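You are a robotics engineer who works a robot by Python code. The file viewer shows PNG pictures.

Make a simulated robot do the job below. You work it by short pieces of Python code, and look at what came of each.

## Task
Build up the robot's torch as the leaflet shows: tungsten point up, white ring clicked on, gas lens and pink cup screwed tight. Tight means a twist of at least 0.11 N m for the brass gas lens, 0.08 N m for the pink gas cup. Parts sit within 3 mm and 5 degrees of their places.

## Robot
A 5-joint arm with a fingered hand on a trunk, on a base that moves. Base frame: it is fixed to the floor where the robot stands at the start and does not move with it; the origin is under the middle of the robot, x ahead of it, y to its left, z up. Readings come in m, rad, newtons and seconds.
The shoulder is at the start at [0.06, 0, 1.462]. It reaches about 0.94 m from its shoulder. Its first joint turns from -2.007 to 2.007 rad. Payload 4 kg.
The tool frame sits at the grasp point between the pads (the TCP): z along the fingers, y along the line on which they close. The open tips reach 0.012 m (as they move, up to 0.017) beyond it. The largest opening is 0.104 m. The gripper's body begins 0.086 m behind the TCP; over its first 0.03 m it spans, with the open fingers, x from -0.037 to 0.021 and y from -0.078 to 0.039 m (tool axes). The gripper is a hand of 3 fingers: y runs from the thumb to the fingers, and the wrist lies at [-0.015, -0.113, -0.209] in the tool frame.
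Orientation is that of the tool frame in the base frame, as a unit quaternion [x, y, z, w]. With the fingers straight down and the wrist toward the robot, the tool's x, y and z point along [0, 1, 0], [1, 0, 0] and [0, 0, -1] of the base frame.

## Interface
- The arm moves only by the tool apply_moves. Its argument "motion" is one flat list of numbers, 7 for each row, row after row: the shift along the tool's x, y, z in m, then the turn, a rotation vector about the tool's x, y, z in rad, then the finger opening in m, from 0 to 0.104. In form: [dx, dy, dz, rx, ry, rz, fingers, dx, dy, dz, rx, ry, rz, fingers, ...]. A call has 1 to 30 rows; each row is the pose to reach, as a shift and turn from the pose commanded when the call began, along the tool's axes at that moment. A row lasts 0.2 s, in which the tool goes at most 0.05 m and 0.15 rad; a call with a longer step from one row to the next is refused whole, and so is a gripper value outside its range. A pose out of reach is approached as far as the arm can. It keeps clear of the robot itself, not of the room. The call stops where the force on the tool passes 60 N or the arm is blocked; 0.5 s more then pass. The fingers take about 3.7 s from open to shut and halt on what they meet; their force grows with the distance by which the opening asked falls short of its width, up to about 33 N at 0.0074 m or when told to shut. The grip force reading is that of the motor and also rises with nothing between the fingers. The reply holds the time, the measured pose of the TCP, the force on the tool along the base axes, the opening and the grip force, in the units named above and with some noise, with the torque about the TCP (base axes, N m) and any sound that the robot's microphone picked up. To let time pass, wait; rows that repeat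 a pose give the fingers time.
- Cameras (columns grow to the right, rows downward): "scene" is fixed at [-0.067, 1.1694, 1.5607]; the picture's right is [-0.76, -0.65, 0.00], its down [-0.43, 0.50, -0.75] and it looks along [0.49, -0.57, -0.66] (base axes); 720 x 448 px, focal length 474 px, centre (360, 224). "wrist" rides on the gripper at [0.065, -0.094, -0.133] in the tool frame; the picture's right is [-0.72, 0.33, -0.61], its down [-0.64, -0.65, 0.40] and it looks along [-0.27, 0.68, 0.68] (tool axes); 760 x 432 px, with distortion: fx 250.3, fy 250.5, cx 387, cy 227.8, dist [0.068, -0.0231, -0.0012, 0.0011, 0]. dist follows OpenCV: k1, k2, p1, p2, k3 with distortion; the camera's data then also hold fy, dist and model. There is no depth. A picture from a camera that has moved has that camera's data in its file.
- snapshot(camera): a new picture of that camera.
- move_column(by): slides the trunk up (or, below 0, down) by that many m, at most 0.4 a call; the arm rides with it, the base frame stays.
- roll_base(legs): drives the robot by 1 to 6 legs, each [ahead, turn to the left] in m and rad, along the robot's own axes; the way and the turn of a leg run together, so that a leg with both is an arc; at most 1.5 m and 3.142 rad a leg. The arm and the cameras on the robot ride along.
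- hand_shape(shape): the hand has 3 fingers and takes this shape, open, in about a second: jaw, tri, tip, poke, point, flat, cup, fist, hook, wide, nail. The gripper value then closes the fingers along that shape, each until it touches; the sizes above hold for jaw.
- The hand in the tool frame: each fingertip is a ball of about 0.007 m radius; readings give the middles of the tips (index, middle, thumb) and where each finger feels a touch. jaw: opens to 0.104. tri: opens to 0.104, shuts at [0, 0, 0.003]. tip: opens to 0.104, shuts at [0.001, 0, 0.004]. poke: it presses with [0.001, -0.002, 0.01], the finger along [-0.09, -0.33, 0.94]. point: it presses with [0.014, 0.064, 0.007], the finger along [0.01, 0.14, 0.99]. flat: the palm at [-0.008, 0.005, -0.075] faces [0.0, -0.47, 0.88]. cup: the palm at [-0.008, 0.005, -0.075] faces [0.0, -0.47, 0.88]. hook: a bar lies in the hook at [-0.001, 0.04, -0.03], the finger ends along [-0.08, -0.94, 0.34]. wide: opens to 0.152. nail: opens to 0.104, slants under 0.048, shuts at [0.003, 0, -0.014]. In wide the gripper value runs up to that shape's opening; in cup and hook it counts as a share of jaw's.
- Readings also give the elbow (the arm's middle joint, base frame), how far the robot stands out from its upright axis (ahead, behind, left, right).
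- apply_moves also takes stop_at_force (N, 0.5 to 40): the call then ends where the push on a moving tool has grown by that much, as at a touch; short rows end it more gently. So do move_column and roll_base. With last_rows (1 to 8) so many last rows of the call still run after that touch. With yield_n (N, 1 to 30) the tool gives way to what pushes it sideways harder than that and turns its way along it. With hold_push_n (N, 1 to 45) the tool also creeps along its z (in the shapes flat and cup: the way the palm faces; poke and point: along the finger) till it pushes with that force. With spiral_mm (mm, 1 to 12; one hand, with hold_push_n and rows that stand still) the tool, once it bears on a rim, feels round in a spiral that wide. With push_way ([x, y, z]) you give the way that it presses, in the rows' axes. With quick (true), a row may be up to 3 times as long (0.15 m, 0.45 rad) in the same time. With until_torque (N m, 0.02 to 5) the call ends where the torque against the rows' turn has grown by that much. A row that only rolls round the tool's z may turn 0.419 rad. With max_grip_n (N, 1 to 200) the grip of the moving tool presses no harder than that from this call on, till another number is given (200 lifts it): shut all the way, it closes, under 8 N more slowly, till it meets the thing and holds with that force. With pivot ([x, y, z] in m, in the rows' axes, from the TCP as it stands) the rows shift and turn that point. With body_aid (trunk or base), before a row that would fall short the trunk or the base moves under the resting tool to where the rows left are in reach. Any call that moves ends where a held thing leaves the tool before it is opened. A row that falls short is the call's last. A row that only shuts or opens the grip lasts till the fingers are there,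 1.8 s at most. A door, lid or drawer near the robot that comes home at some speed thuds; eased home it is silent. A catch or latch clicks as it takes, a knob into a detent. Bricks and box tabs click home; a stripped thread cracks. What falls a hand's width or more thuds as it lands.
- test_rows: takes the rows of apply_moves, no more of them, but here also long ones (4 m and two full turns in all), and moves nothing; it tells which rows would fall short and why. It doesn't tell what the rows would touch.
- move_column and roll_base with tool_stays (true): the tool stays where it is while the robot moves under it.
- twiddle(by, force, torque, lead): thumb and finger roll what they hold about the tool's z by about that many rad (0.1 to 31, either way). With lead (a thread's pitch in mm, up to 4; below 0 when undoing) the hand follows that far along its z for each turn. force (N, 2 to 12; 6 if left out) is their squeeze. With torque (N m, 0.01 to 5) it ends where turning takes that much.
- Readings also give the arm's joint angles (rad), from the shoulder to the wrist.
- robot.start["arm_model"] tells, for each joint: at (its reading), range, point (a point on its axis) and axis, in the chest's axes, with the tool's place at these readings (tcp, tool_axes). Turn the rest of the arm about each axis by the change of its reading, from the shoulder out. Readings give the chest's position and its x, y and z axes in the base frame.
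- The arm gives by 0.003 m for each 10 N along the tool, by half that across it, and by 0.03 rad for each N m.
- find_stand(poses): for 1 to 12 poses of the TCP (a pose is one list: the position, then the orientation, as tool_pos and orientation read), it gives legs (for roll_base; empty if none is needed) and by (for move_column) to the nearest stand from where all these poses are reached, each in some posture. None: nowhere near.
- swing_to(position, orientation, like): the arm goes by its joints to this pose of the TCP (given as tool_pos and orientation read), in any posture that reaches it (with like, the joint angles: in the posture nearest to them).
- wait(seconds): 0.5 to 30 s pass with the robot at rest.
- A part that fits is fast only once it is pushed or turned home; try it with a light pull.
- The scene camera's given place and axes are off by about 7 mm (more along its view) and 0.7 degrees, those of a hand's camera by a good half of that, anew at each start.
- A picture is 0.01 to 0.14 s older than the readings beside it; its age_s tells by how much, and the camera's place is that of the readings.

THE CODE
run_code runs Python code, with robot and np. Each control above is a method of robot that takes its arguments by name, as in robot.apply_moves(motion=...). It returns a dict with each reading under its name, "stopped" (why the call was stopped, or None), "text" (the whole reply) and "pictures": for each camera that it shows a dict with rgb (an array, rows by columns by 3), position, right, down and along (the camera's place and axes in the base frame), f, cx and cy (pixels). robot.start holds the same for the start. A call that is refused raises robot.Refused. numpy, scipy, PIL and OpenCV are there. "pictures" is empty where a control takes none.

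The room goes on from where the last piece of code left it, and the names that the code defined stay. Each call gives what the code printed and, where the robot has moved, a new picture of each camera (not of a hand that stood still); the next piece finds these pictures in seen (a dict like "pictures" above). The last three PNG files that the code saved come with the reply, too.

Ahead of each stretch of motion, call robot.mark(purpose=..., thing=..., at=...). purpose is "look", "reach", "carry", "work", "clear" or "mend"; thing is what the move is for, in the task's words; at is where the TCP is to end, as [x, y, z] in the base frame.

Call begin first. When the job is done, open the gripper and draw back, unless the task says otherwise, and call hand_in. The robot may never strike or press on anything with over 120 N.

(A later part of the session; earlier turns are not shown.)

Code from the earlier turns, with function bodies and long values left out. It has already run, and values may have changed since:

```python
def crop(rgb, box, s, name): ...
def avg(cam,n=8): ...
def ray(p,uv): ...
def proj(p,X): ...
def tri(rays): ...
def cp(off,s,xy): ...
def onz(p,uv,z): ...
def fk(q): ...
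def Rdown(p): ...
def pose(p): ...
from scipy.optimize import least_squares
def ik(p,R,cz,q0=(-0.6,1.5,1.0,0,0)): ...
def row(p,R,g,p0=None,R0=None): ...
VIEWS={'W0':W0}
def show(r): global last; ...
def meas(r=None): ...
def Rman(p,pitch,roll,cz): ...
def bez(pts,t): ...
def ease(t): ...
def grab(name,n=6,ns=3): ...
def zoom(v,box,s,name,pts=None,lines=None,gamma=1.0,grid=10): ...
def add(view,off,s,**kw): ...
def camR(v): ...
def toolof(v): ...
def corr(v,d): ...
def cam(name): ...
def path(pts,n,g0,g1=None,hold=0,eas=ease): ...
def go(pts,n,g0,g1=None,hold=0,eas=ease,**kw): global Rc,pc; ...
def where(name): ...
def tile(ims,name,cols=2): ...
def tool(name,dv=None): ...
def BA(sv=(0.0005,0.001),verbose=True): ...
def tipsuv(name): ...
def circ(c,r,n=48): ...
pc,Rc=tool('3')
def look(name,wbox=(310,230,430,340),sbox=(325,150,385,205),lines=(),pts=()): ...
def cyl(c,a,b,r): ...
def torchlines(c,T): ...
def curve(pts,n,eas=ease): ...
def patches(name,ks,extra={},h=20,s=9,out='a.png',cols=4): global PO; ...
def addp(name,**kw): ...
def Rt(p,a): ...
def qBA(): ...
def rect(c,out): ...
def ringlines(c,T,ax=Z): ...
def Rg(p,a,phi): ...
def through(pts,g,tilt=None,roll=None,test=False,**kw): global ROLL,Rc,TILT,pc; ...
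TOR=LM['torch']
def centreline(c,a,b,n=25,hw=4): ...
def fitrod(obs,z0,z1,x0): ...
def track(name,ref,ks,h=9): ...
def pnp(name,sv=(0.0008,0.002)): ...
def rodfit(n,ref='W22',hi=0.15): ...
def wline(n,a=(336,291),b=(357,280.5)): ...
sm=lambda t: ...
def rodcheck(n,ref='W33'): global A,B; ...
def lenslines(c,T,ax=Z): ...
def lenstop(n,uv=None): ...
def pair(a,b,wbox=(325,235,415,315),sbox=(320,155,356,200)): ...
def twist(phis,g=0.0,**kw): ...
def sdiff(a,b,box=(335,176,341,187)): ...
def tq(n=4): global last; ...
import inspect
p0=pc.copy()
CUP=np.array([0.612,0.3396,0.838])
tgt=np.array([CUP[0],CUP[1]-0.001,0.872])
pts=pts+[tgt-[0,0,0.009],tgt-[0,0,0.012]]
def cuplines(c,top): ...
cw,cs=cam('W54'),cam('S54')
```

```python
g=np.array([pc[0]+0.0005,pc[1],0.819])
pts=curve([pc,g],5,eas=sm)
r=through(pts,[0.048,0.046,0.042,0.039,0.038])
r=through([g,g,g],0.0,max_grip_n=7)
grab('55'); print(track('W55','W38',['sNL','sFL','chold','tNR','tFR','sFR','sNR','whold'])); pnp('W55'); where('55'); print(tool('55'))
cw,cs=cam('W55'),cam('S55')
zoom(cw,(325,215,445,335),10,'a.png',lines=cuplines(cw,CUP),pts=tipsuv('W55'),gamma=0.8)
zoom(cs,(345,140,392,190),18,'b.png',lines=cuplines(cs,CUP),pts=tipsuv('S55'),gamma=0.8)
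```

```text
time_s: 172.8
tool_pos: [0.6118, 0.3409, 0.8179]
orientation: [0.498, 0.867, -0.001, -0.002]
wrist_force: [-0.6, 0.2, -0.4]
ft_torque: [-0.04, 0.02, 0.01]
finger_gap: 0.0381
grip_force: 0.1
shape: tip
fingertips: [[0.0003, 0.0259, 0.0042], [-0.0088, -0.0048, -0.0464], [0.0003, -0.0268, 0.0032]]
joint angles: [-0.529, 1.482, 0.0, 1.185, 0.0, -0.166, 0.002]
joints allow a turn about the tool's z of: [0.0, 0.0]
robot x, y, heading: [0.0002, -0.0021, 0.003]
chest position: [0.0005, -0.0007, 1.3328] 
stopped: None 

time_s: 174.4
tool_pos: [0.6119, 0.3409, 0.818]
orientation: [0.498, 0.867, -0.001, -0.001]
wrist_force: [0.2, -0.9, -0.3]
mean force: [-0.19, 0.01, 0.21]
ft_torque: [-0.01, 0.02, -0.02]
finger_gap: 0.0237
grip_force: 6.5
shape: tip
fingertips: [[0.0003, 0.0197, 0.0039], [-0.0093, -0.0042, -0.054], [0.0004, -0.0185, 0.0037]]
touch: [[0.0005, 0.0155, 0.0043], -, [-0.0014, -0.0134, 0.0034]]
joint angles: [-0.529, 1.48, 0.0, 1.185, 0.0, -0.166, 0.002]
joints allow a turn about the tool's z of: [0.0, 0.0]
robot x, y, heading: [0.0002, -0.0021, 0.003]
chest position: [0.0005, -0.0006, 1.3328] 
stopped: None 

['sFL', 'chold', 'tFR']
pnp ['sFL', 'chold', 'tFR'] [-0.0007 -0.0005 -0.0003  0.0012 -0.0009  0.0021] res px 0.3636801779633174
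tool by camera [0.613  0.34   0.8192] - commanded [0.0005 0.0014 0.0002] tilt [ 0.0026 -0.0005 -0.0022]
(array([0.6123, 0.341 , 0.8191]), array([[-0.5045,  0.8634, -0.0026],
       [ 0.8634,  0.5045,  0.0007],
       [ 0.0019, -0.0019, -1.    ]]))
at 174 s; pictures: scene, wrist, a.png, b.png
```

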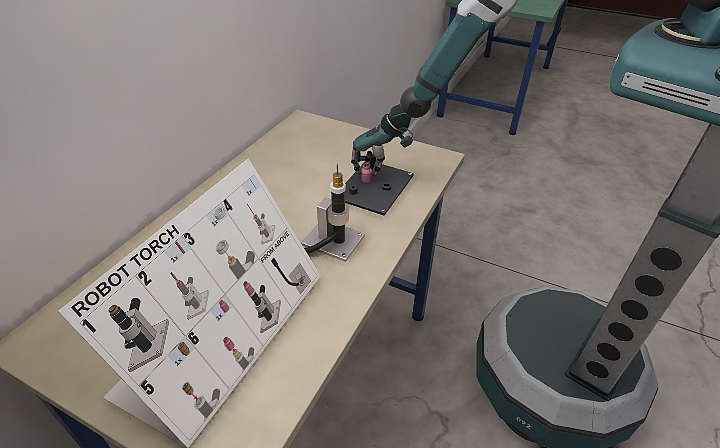

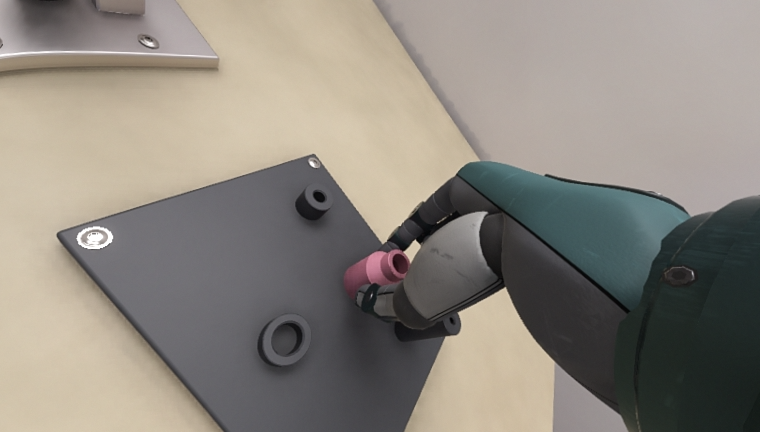

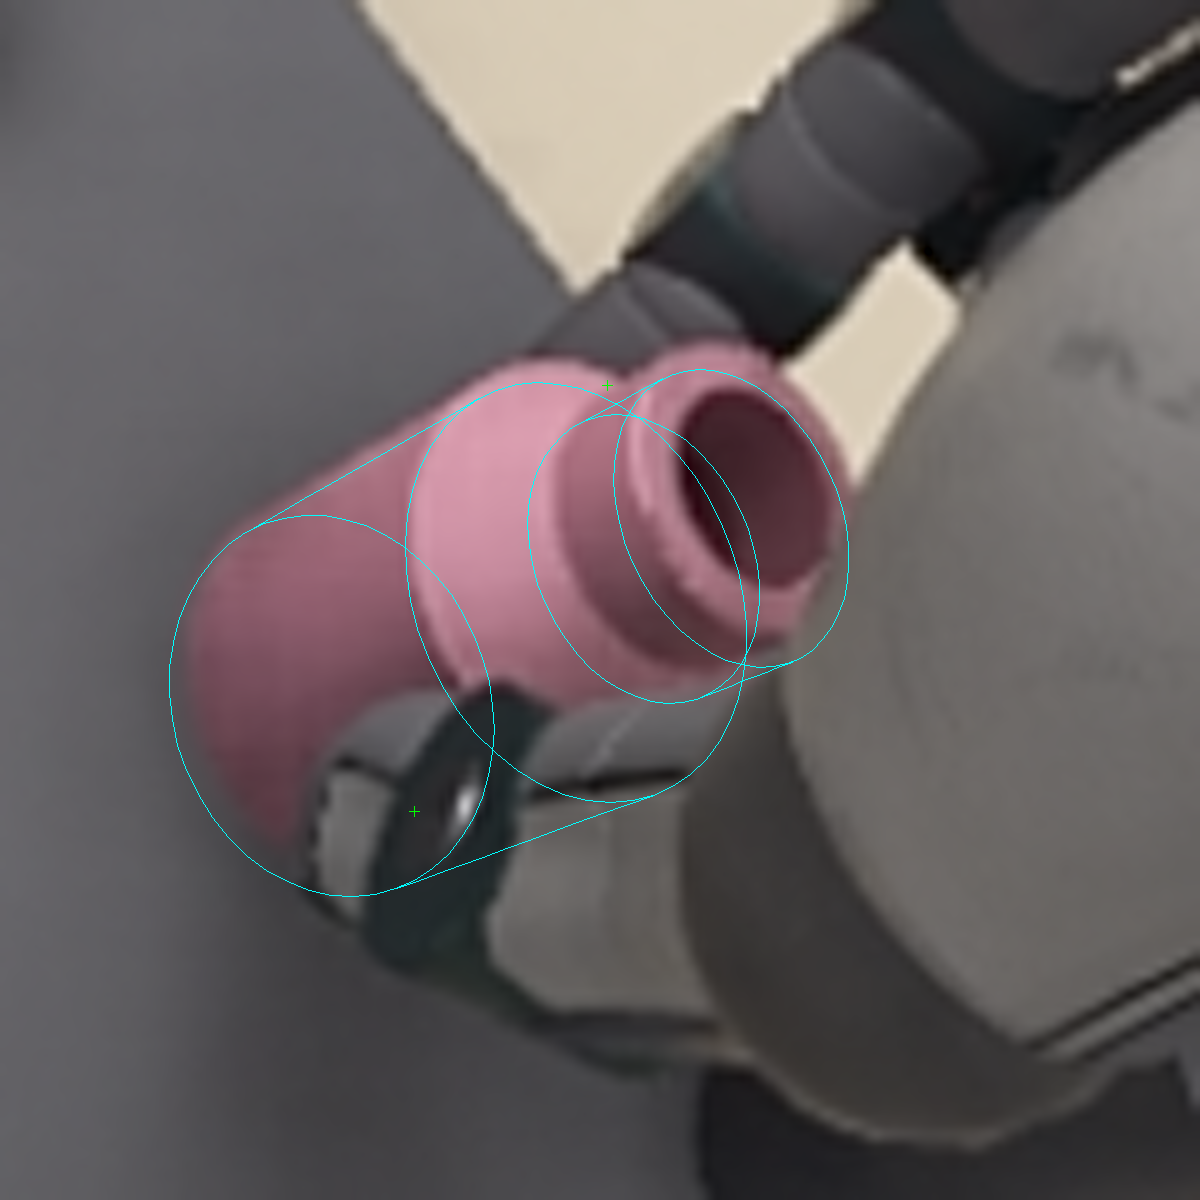

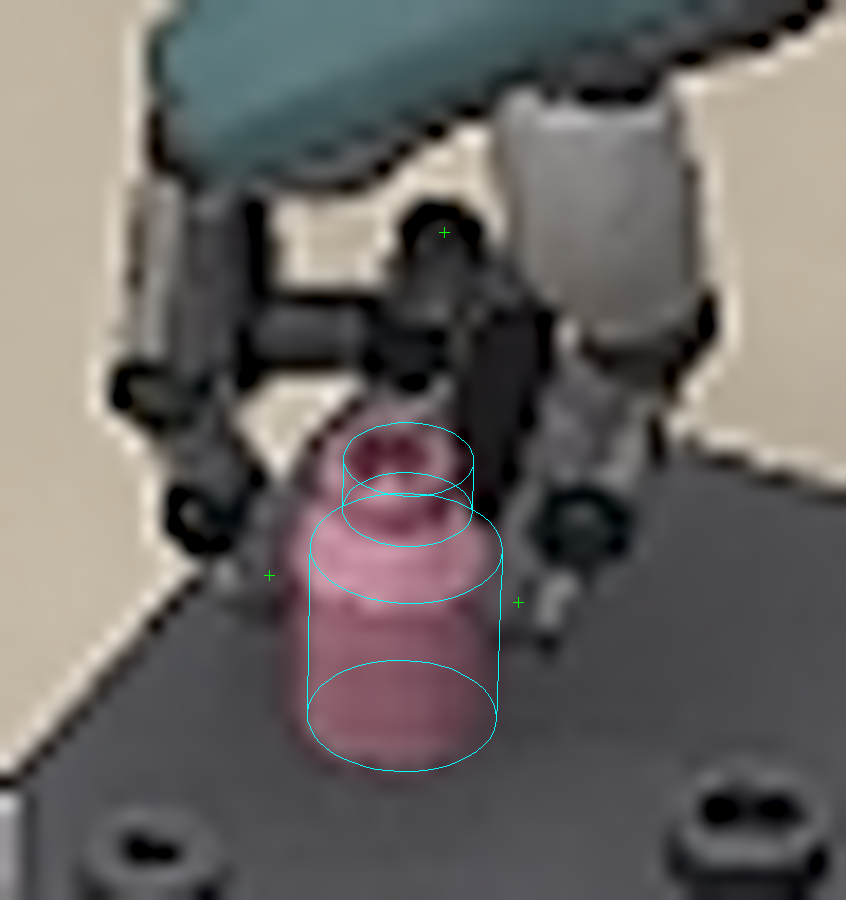

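```python
robot.mark(purpose="carry",thing="pink gas cup",at=[0.5059,0.5694,0.986])
Rt=Rdown(TOR)
hov=np.array([TOR[0],TOR[1],1.050])-Rt@np.array([-0.0005,0.001,0])+[0.0012,-0.0008,0]
p0=pc.copy()
pts=[p0+[0,0,0.005]]+curve([p0+[0,0,0.005],p0+[0,0,0.22],hov+[0.05,-0.10,0.04],hov+[0,0,0.03],hov],16,eas=sm)[1:]
print(np.round(pts,4)); d=np.linalg.norm(np.diff(np.r_[[pc],pts],axis=0),axis=1); print(d)
# resample evenly in arc length with soft ends
dense=np.array([bez([p0,p0+[0,0,0.22],hov+[0.05,-0.10,0.04],hov+[0,0,0.03],hov],t) for t in np.linspace(0,1,400)])
s=np.r_[0,np.cumsum(np.linalg.norm(np.diff(dense,axis=0),axis=1))]; n=17
pts=[np.array([np.interp(sm(i/n)*s[-1],s,dense[:,k]) for k in range(3)]) for i in range(1,n+1)]
print(np.round(pts,4)); d=np.linalg.norm(np.diff(np.r_[[pc],pts],axis=0),axis=1); print(d)
assert d.max()<0.048 and all(p[2]>1.045 for p in pts if np.hypot(*(p-TOR)[:2])<0.06)
r=through(pts,0.0)
grab('56'); print(track('W56','W37',['tNR','tNL','sFL'])); pnp('W56'); where('56'); print(tool('56'))
look('56',(315,235,435,335),(310,130,365,200))
```

```text
[[0.6125 0.3386 0.824 ]
 [0.6119 0.34   0.8592]
 [0.6098 0.3447 0.8953]
 [0.6052 0.3552 0.9359]
 [0.5974 0.3727 0.9755]
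 [0.5864 0.3972 1.01  ]
 [0.5729 0.4268 1.037 ]
 [0.5581 0.4589 1.0556]
 [0.5435 0.4903 1.0662]
 [0.5304 0.5179 1.0701]
 [0.52   0.5397 1.0692]
 [0.5127 0.5547 1.0652]
 [0.5085 0.5633 1.0599]
 [0.5066 0.5671 1.0549]
 [0.5061 0.5681 1.0513]
 [0.5061 0.5682 1.05  ]]
[0.005  0.0352 0.0365 0.0422 0.044  0.0437 0.0423 0.04   0.0362 0.0308 0.0241 0.0171 0.011  0.0066 0.0038 0.0013]
[[0.6125 0.3386 0.8232]
 [0.6124 0.3389 0.835 ]
 [0.6119 0.3399 0.8535]
 [0.6108 0.3424 0.8775]
 [0.6086 0.3475 0.9058]
 [0.6047 0.3563 0.9366]
 [0.5987 0.3698 0.9683]
 [0.5903 0.3886 0.9983]
 [0.5795 0.4123 1.0245]
 [0.567  0.4396 1.045 ]
 [0.5537 0.4685 1.0593]
 [0.5404 0.4968 1.0675]
 [0.5281 0.5227 1.0702]
 [0.5177 0.5444 1.0683]
 [0.5101 0.5601 1.0624]
 [0.5065 0.5674 1.0541]
 [0.5061 0.5682 1.05  ]]
[0.0042 0.0119 0.0185 0.0242 0.0288 0.0323 0.0349 0.0364 0.0369 0.0364 0.0349 0.0323 0.0287 0.0241 0.0184 0.0117 0.0042]
time_s: 178.1
tool_pos: [0.5056, 0.5685, 1.0488]
orientation: [0.335, 0.942, -0.001, 0.0]
wrist_force: [-0.4, -0.9, -0.6]
ft_torque: [0.0, 0.01, 0.01]
finger_gap: 0.0237
grip_force: 7.1
shape: tip
fingertips: [[0.0003, 0.0197, 0.0039], [-0.0092, -0.0034, -0.0585], [0.0014, -0.0177, 0.003]]
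touch: [[-0.0005, 0.015, 0.0047], -, [0.0005, -0.0129, 0.0035]]
joint angles: [-0.885, 1.075, 0.0, 1.203, 0.0, 0.22, -0.002]
joints allow a turn about the tool's z of: [0.0, 0.0]
robot x, y, heading: [0.0002, -0.0021, 0.003]
chest position: [0.0005, -0.0005, 1.3328] 
stopped: None 

['tNR', 'tNL', 'sFL']
pnp ['tNR', 'tNL', 'sFL'] [ 0.0005 -0.0001 -0.0003 -0.0006  0.0013 -0.0006] res px 0.16415056960852326
tool by camera [0.5058 0.5692 1.0494] - commanded [-0.0003  0.001  -0.0006] tilt [ 0.0025 -0.0019 -0.0024]
(array([0.5061, 0.5689, 1.05  ]), array([[-0.775 ,  0.6319,  0.0012],
       [ 0.6319,  0.775 , -0.0039],
       [-0.0034, -0.0023, -1.    ]]))
at 178 s; pictures: scene, wrist, a.png, b.png
```

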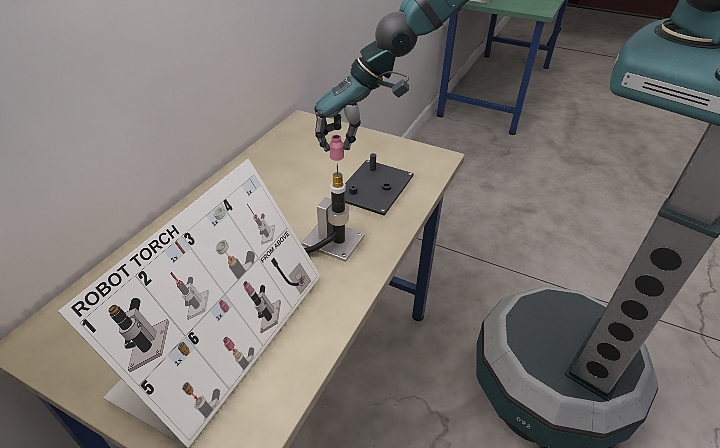

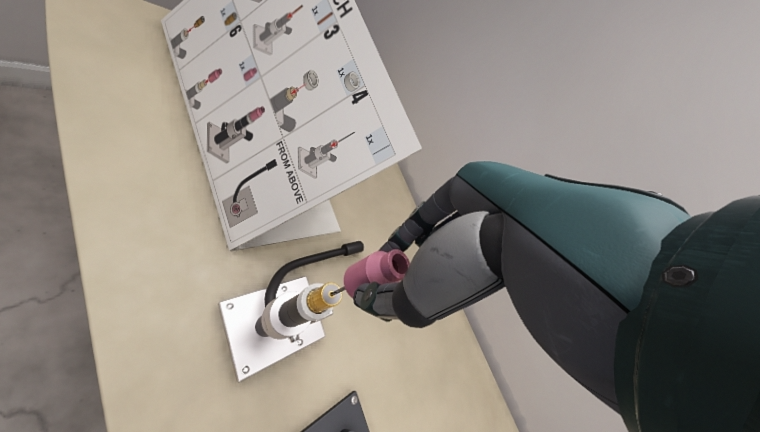

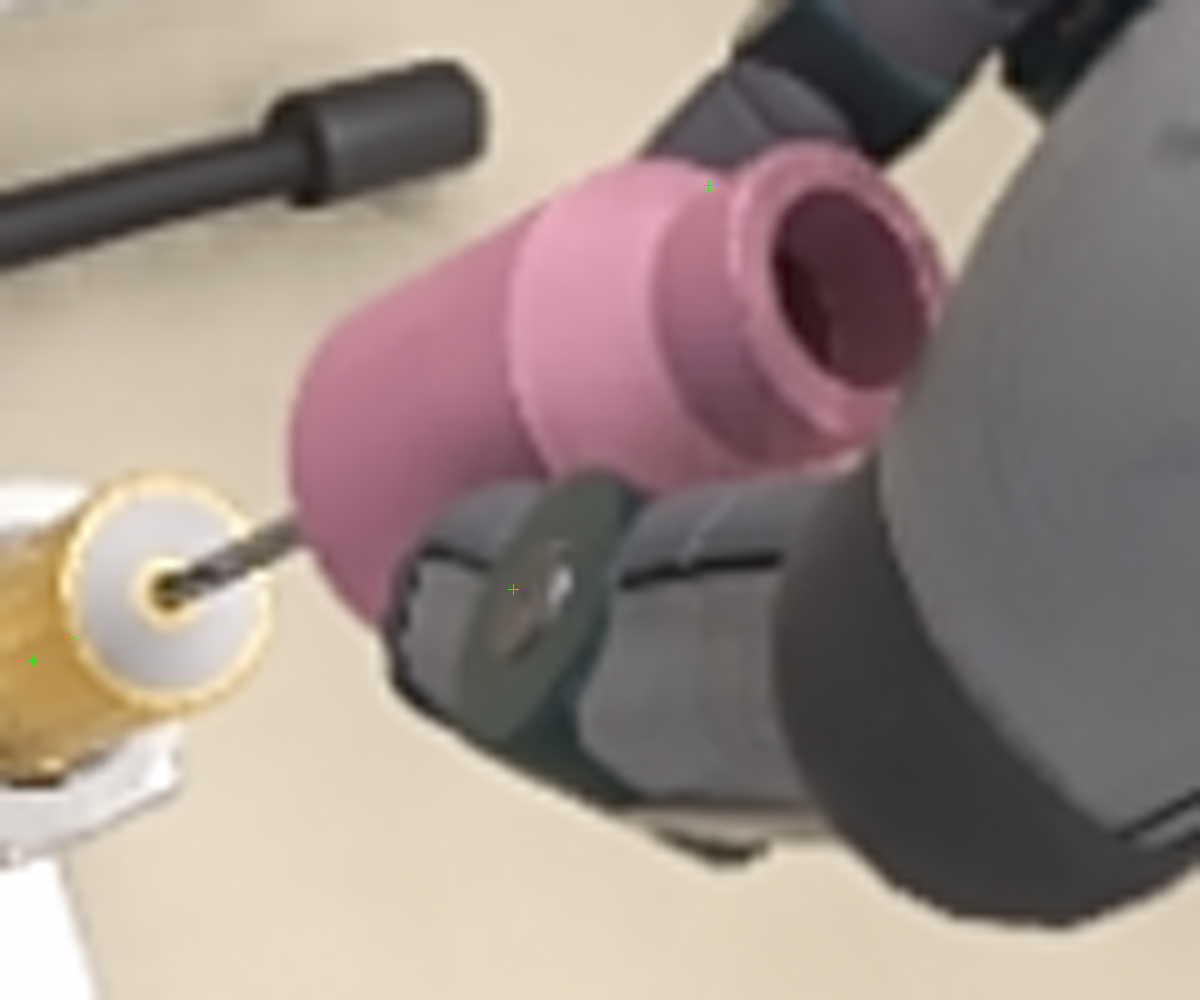

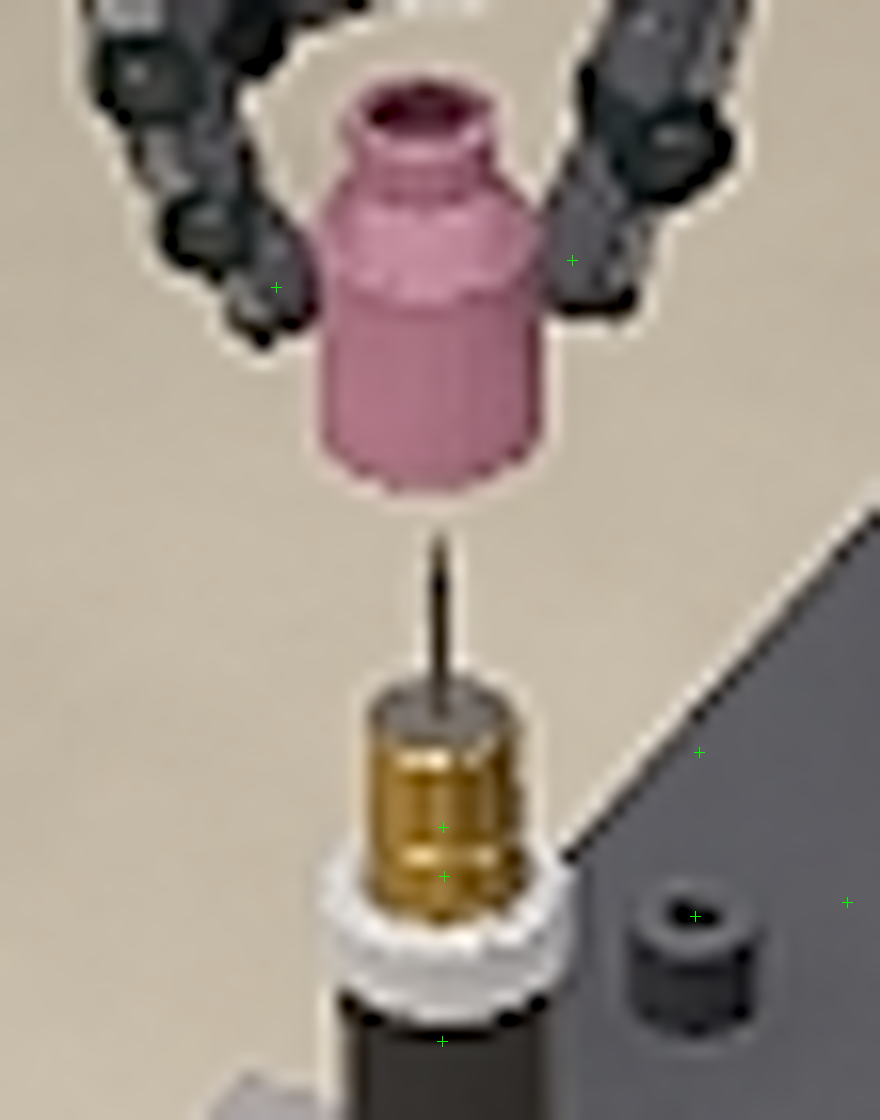

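```python
cw,cs=cam('W56'),cam('S56')
W=lambda L:np.array(L)/10+[315,235]; S=lambda L:np.array(L)/16+[310,130]
def dist(P,L):
    A,B=L[:-1],L[1:]; D=B-A; t=np.clip(((P[:,None]-A)*D).sum(2)/(D*D).sum(1),0,1)
    return np.linalg.norm(P[:,None]-(A+t[...,None]*D),axis=2).min(1)
def cupm(c,x):
    b=np.array(x[:3]); a=np.array([x[3],x[4],1.]); a/=np.linalg.norm(a)
    B=cyl(c,b,b+a*0.0297,0.0145); N=cyl(c,b+a*0.0385,b+a*0.047,0.00975); H=cyl(c,b,b+a*0.047,0.00635)[1]
    return dict(bot=B[0],sh=B[1],s1=B[2],s2=B[3],nb=N[0],top=N[1],hole=H)
ow=dict(hole=W([(771,260),(830,187),(928,320),(878,390),(800,342)]),bot=W([(289,440),(305,368),(340,320),(303,530),(335,590),(375,630)]),side=W([(440,260),(520,218)]),sh=W([(508,310),(522,410),(548,470),(650,158)]),top=W([(810,139),(920,225),(945,280)]),nb=W([(652,290),(690,410)]))
os_=dict(hole=S([(365,114),(478,114),(420,88),(420,142)]),bot=S([(430,494),(350,470),(510,470)]),side=S([(321,360),(323,420),(543,360),(543,420)]))
def res(x):
    R=[]
    for c,o,w in ((cw,ow,1),(cs,os_,0.7)):
        m=cupm(c,x)
        for k,P in o.items(): R+=list(w*(np.minimum(dist(P,m['s1']),dist(P,m['s2'])) if k=='side' else dist(P,m[k])))
    return np.array(R)
s=least_squares(res,[0.5065,0.5695,1.022,0,0],x_scale=[.001]*3+[.02]*2); print(s.x,np.abs(s.fun).max()); XC=s.x
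p,R=tool('56'); print('bottom in tool',R.T@(XC[:3]-p),'axis',R.T@np.array([XC[3],XC[4],1]))
print('lens top',onz(cw,W([(165,592)])[0],0.978),onz(cs,S([(441,712)])[0],0.978))
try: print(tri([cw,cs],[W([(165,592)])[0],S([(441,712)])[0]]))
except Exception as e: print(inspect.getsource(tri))
ax=[np.linspace(TOR,TOR+[0,0,0.117],10),circ(TOR+[0,0,0.0256],0.0102)]
zoom(cw,(315,235,435,335),10,'a.png',lines=list(cupm(cw,XC).values())+[proj(cw,l) for l in ax],gamma=0.8)
zoom(cs,(310,130,365,200),16,'b.png',lines=list(cupm(cs,XC).values())+[proj(cs,l) for l in ax],gamma=0.8)
```

```text
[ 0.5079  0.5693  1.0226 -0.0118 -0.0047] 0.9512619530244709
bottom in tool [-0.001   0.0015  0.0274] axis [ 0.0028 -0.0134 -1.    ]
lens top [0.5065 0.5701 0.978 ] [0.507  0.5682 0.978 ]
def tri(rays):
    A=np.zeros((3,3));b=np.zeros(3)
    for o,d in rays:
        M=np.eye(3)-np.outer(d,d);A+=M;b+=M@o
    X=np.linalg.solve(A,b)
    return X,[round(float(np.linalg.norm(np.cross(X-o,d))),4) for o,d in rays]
at 178 s; pictures: a.png, b.png
```

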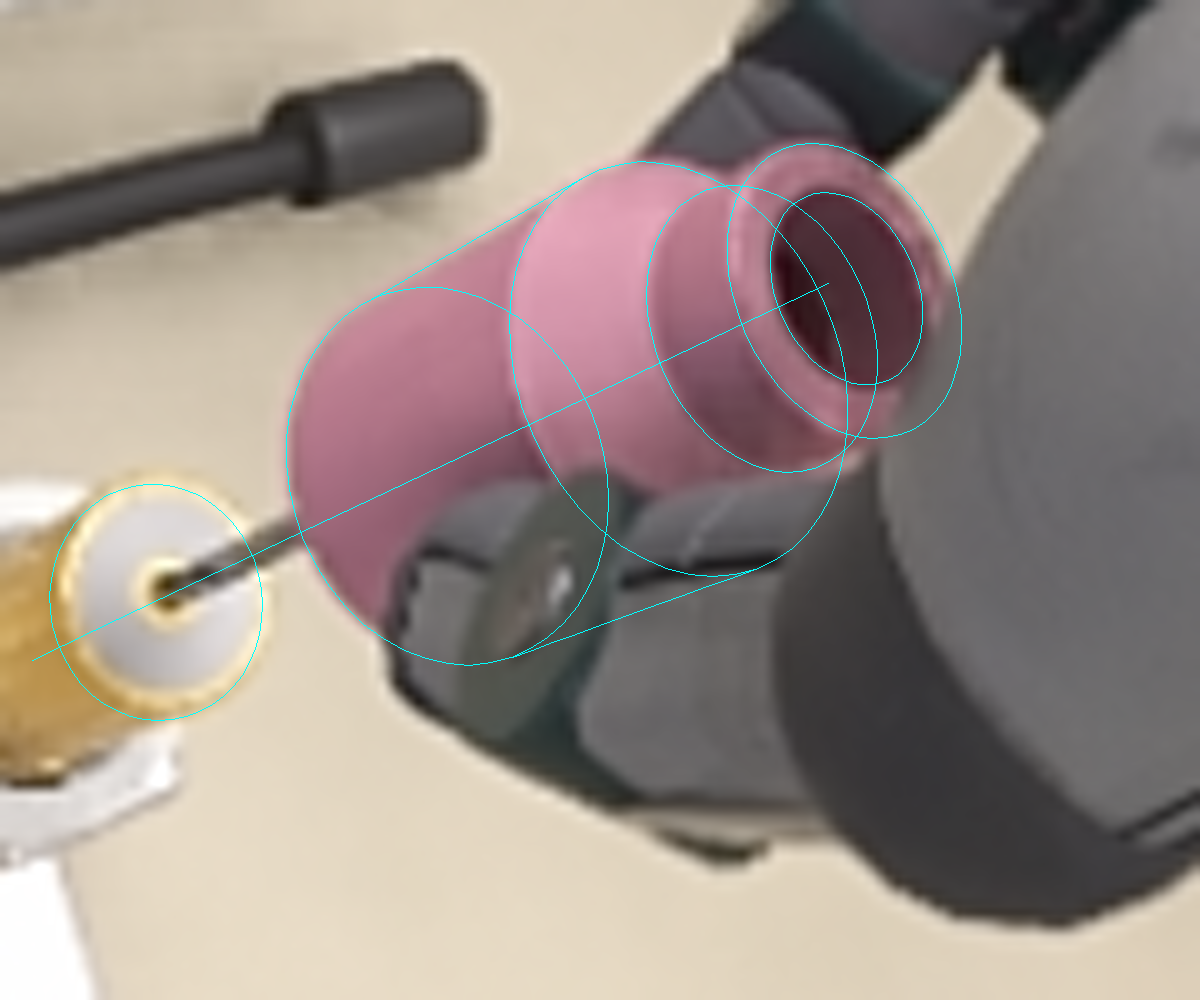

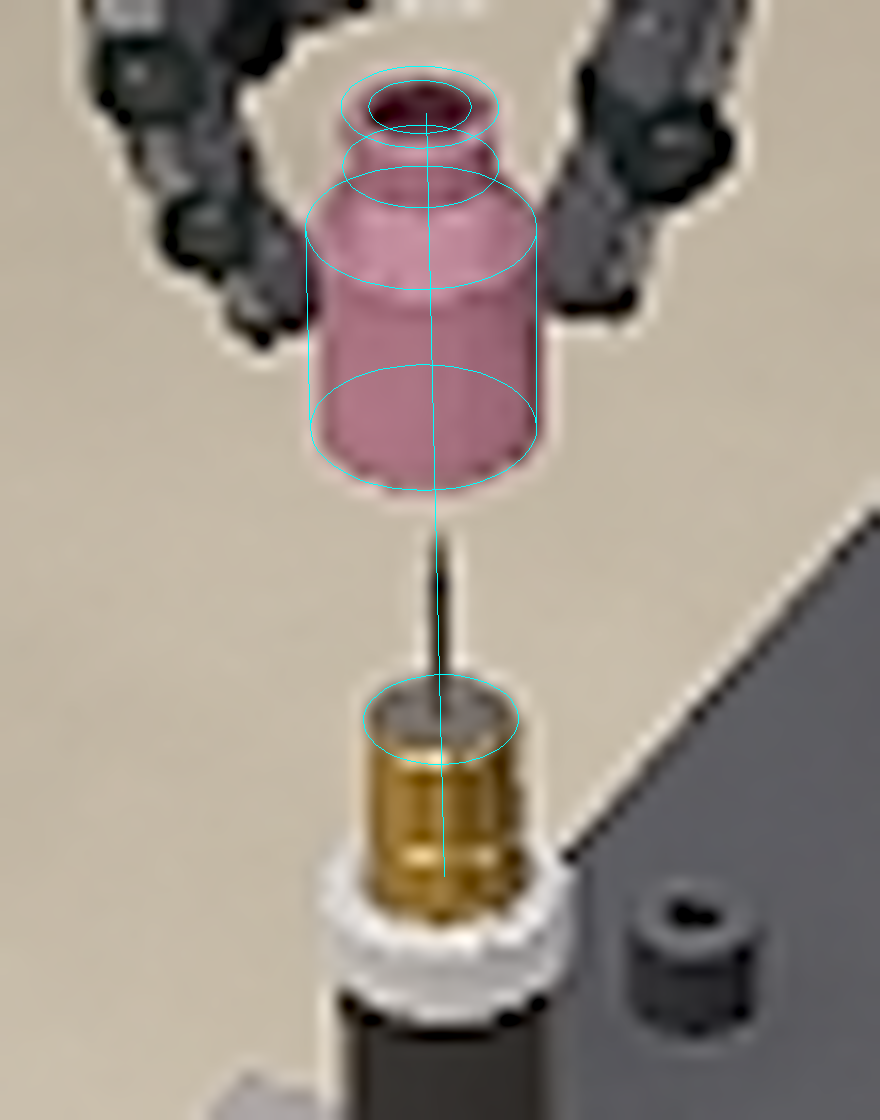

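```python
t=pc+Rc@np.array([0.0011,-0.0003,0]); t[2]=1.0105
r=through(curve([pc,np.r_[t[:2],1.035],t],7,eas=sm),0.0)
grab('57'); print(track('W57','W37',['tNR','tNL','sFL'])); pnp('W57'); where('57'); p2,R2=tool('57'); print(p2)
cw,cs=cam('W57'),cam('S57')
X2=np.r_[p2+R2@(R.T@(XC[:3]-p)),XC[3:]]; print(X2)
ax=[np.linspace(TOR,TOR+[0,0,0.078],10),circ(TOR+[0,0,0.0265],0.0102),circ(TOR,0.0165)]
zoom(cw,(315,235,435,335),10,'a.png',lines=list(cupm(cw,X2).values())+[proj(cw,l) for l in ax],gamma=0.8)
zoom(cs,(312,140,362,205),16,'b.png',lines=list(cupm(cs,X2).values())+[proj(cs,l) for l in ax],gamma=0.8)
```

```text
time_s: 180.0
tool_pos: [0.5034, 0.5674, 1.0094]
orientation: [0.335, 0.942, -0.001, 0.0]
wrist_force: [0.7, 1.1, 0.4]
ft_torque: [0.0, -0.01, 0.03]
finger_gap: 0.0228
grip_force: 7.0
shape: tip
fingertips: [[0.0003, 0.0197, 0.0039], [-0.0092, -0.0034, -0.0585], [-0.0005, -0.0196, 0.0033]]
touch: [[0.0009, 0.0151, 0.0034], -, [0.0003, -0.0127, 0.0026]]
joint angles: [-0.887, 1.152, 0.0, 1.18, 0.0, 0.169, 0.0]
joints allow a turn about the tool's z of: [0.0, 0.0]
robot x, y, heading: [0.0002, -0.0021, 0.003]
chest position: [0.0005, -0.0006, 1.3328] 
stopped: None 

['tNR', 'tNL', 'sFL']
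pnp ['tNR', 'tNL', 'sFL'] [ 0.0003 -0.0007 -0.0006  0.0003  0.0007 -0.0001] res px 0.21982068270182253
tool by camera [0.5046 0.567  1.0094] - commanded [-0.0005 -0.0017 -0.0011] tilt [ 0.0046 -0.0018 -0.0012]
[0.5044 0.5673 1.0103]
[ 0.5061  0.5677  0.9829 -0.0118 -0.0047]
at 180 s; pictures: scene, wrist, a.png, b.png
```

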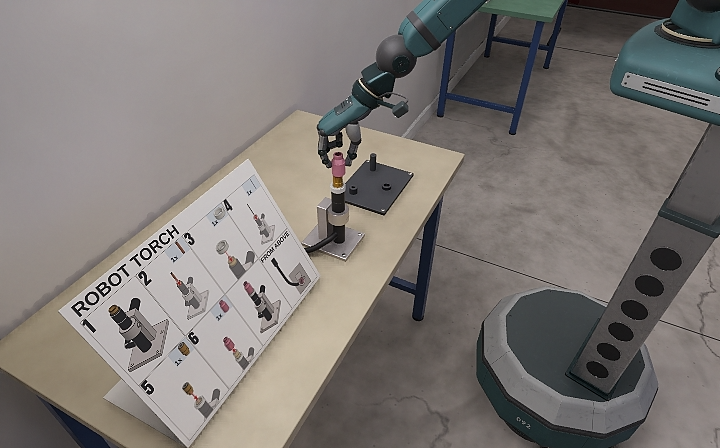

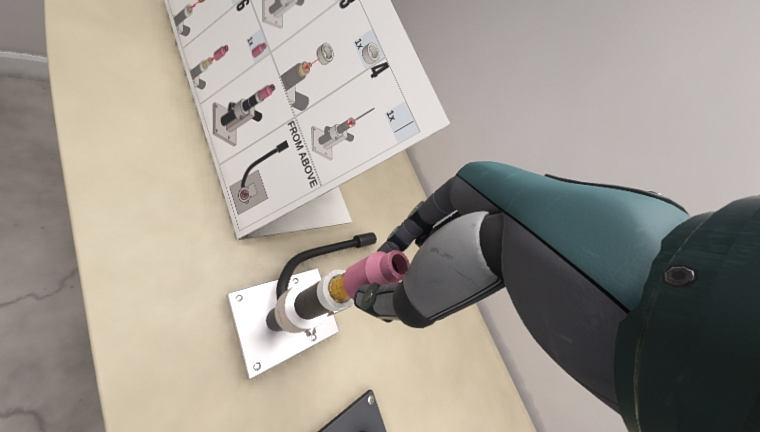

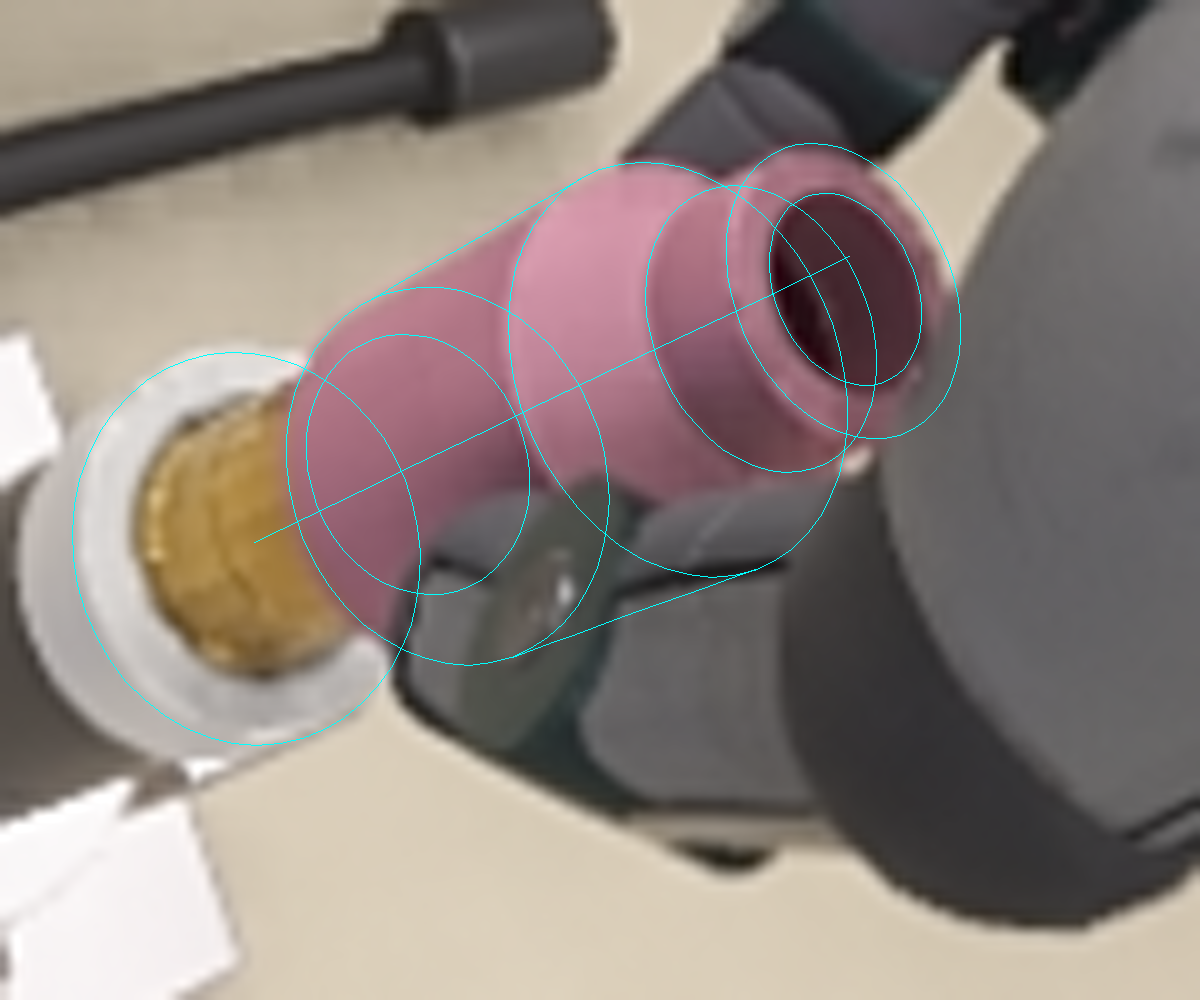

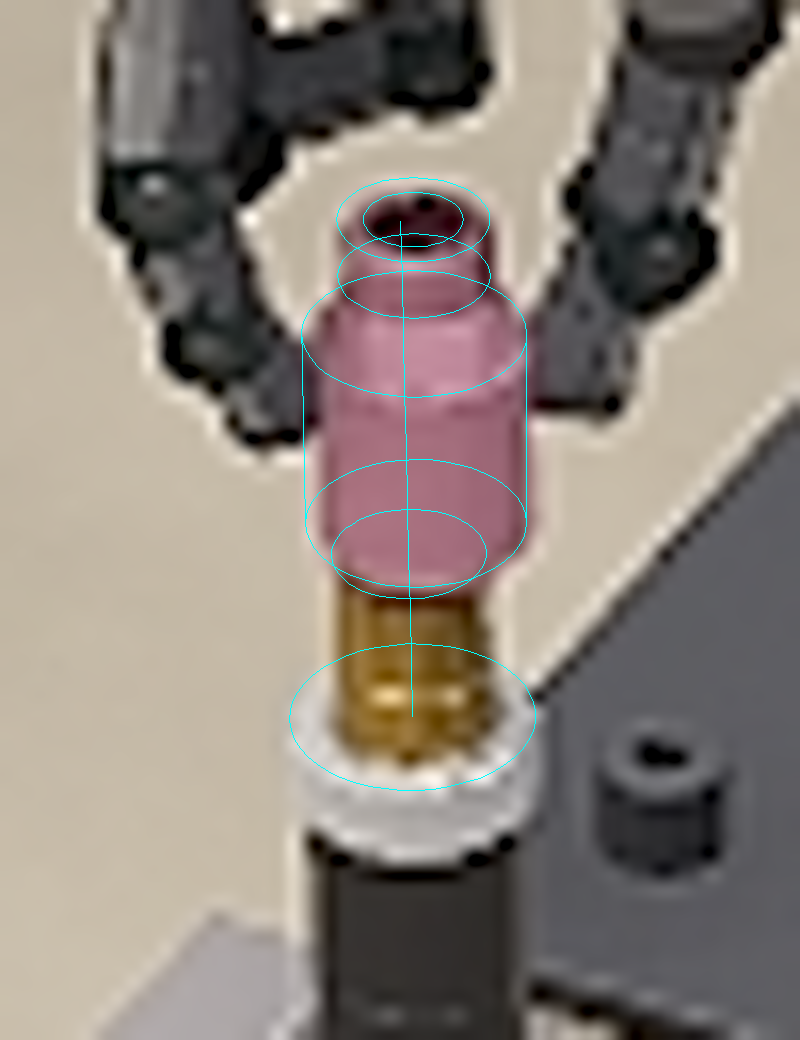

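```python
t=pc+Rc@np.array([0.0006,0.0016,0]); t[2]=1.008
r=through([(pc+t)/2,t],0.0)
def chk(n):
    global p2,R2,X2,cw,cs
    grab(n); print(track('W'+n,'W37',['tNR','tNL','sFL'])); pnp('W'+n); where(n); p2,R2=tool(n); print(p2)
    cw,cs=cam('W'+n),cam('S'+n)
    X2=np.r_[p2+R2@BT,XC[3:]]; print('cup bottom if rigid',X2)
    zoom(cw,(315,235,435,335),10,'a.png',lines=list(cupm(cw,X2).values())+[proj(cw,l) for l in ax],gamma=0.8)
    zoom(cs,(312,140,362,205),16,'b.png',lines=[proj(cs,l) for l in ax[:1]],gamma=0.8)
BT=R.T@(XC[:3]-p)
chk('58')
```

```text
time_s: 180.9
tool_pos: [0.504, 0.571, 1.0073]
orientation: [0.335, 0.942, -0.001, -0.001]
wrist_force: [0.0, 0.5, 0.2]
ft_torque: [-0.03, 0.01, 0.02]
finger_gap: 0.0228
grip_force: 7.2
shape: tip
fingertips: [[0.0003, 0.0197, 0.0039], [-0.0092, -0.0034, -0.0585], [-0.0005, -0.0196, 0.0033]]
touch: [[0.0019, 0.0149, 0.0041], -, [0.0002, -0.0134, 0.0031]]
joint angles: [-0.888, 1.164, 0.0, 1.162, 0.0, 0.175, 0.002]
joints allow a turn about the tool's z of: [0.0, 0.0]
robot x, y, heading: [0.0002, -0.0021, 0.003]
chest position: [0.0005, -0.0005, 1.3328] 
stopped: None 

['tNR', 'tNL', 'sFL']
pnp ['tNR', 'tNL', 'sFL'] [ 0.0003  0.0003 -0.0008 -0.0014  0.0004 -0.0016] res px 0.217782654004111
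tool by camera [0.5049 0.5712 1.008 ] - commanded [-0.0007  0.001  -0.    ] tilt [0.0025 0.0011 0.0013]
[0.5048 0.5703 1.0086]
cup bottom if rigid [ 0.5064  0.5708  0.9812 -0.0118 -0.0047]
at 181 s; pictures: scene, wrist, a.png, b.png
```

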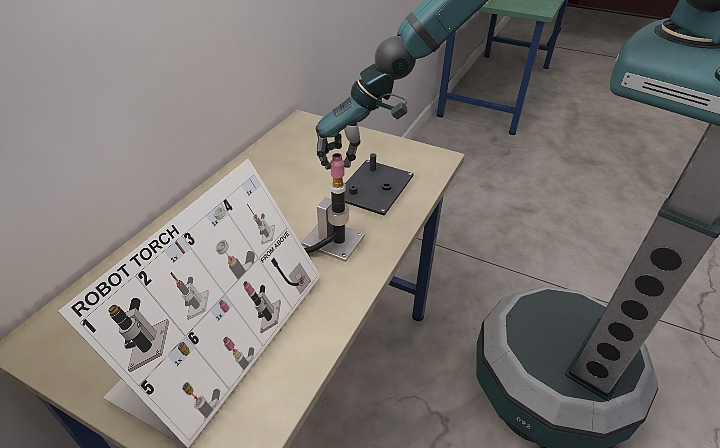

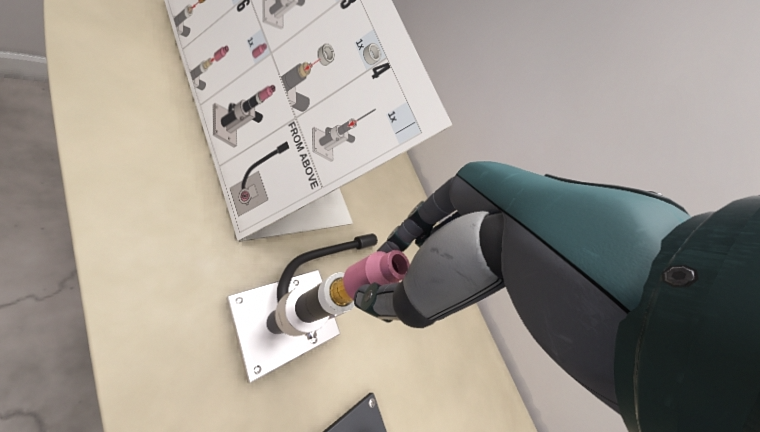

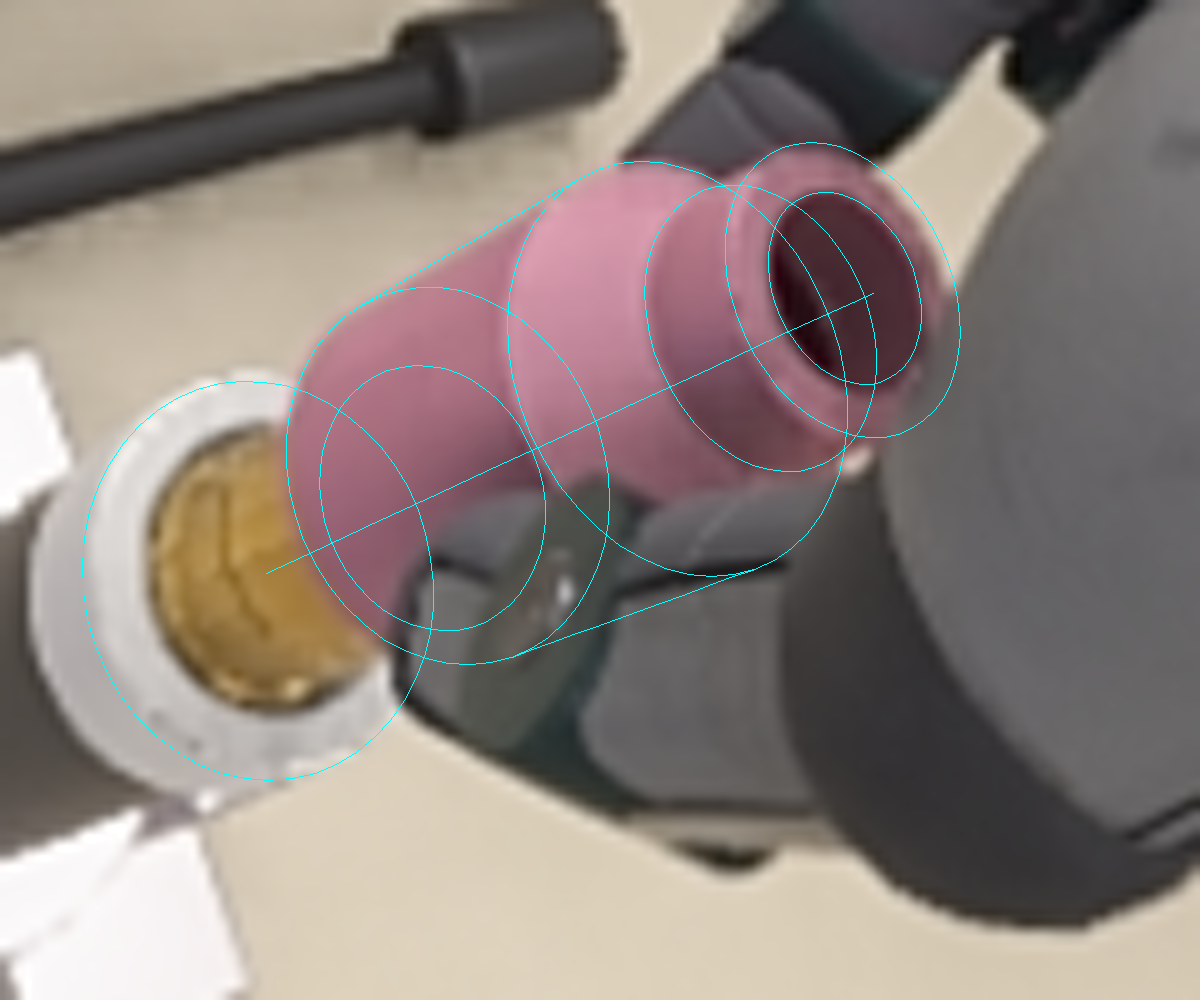

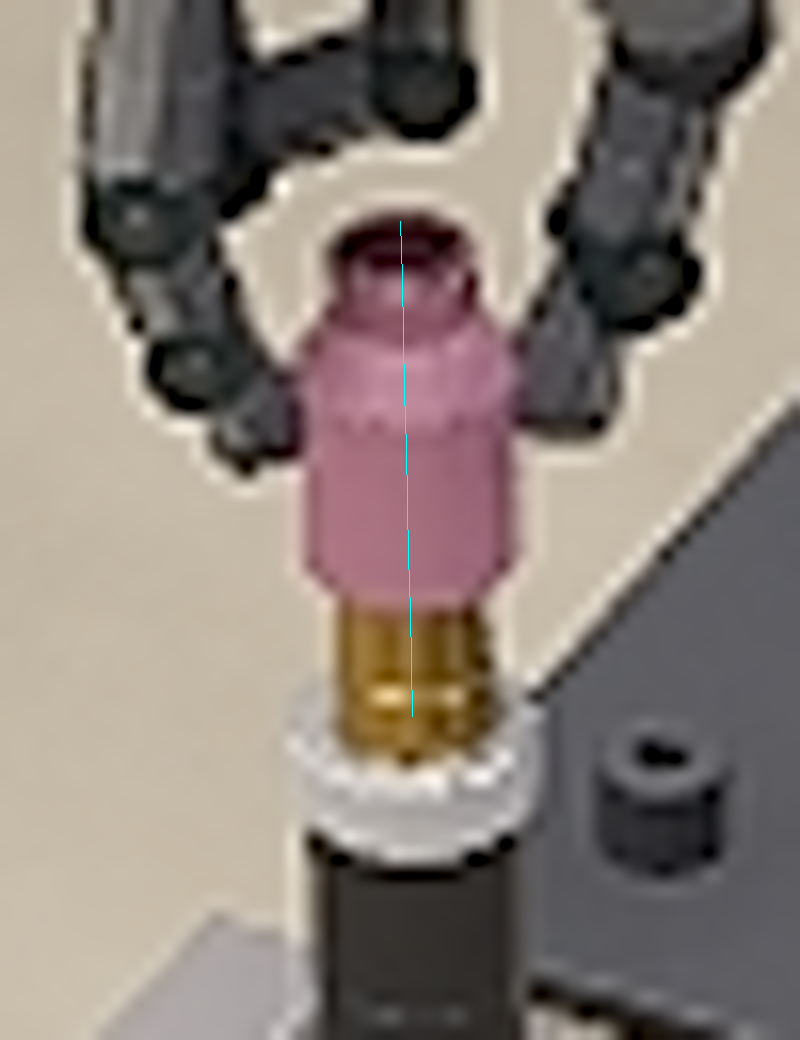

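```python
p0=pc.copy(); t=pc+Rc@np.array([-0.0002,0,0]); t[2]=0.980
r=through(list(np.linspace(p0,t,15)[1:]),0.0,stop_at_force=3)
if r['stopped']: pc[2]=r['tool_pos'][2]
chk('59')
```

```text
time_s: 183.9
tool_pos: [0.5041, 0.5716, 0.9853]
orientation: [0.335, 0.942, -0.002, -0.001]
wrist_force: [-0.6, -0.8, 0.7]
ft_torque: [-0.01, -0.02, -0.02]
finger_gap: 0.0224
grip_force: 6.5
shape: tip
fingertips: [[-0.0004, 0.019, 0.0043], [-0.0092, -0.0034, -0.0585], [-0.0005, -0.0196, 0.0033]]
touch: [[0.0001, 0.014, 0.0036], -, [-0.0014, -0.0142, 0.0033]]
joint angles: [-0.888, 1.215, 0.0, 1.129, 0.0, 0.155, 0.002]
joints allow a turn about the tool's z of: [0.0, 0.0]
robot x, y, heading: [0.0002, -0.0021, 0.003]
chest position: [0.0004, -0.0008, 1.3328]
stopped in row 13: the force on the tool changed by as much as was asked; the commanded pose now lies on the row's line, as far along as the tool got 
stopped: stopped in row 13: the force on the tool changed by as much as was asked; the commanded pose now lies on the row's line, as far along as the tool got 

['tNR', 'tNL', 'sFL']
pnp ['tNR', 'tNL', 'sFL'] [ 0.0003 -0.0001 -0.0009 -0.0021  0.0013  0.0003] res px 0.25580529970750376
tool by camera [0.5052 0.571  0.9861] - commanded [-0.0005  0.0008  0.0008] tilt [ 0.0018  0.0014 -0.0023]
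[0.5051 0.5702 0.987 ]
cup bottom if rigid [ 0.5067  0.5707  0.9596 -0.0118 -0.0047]
at 184 s; pictures: scene, wrist, a.png, b.png
```

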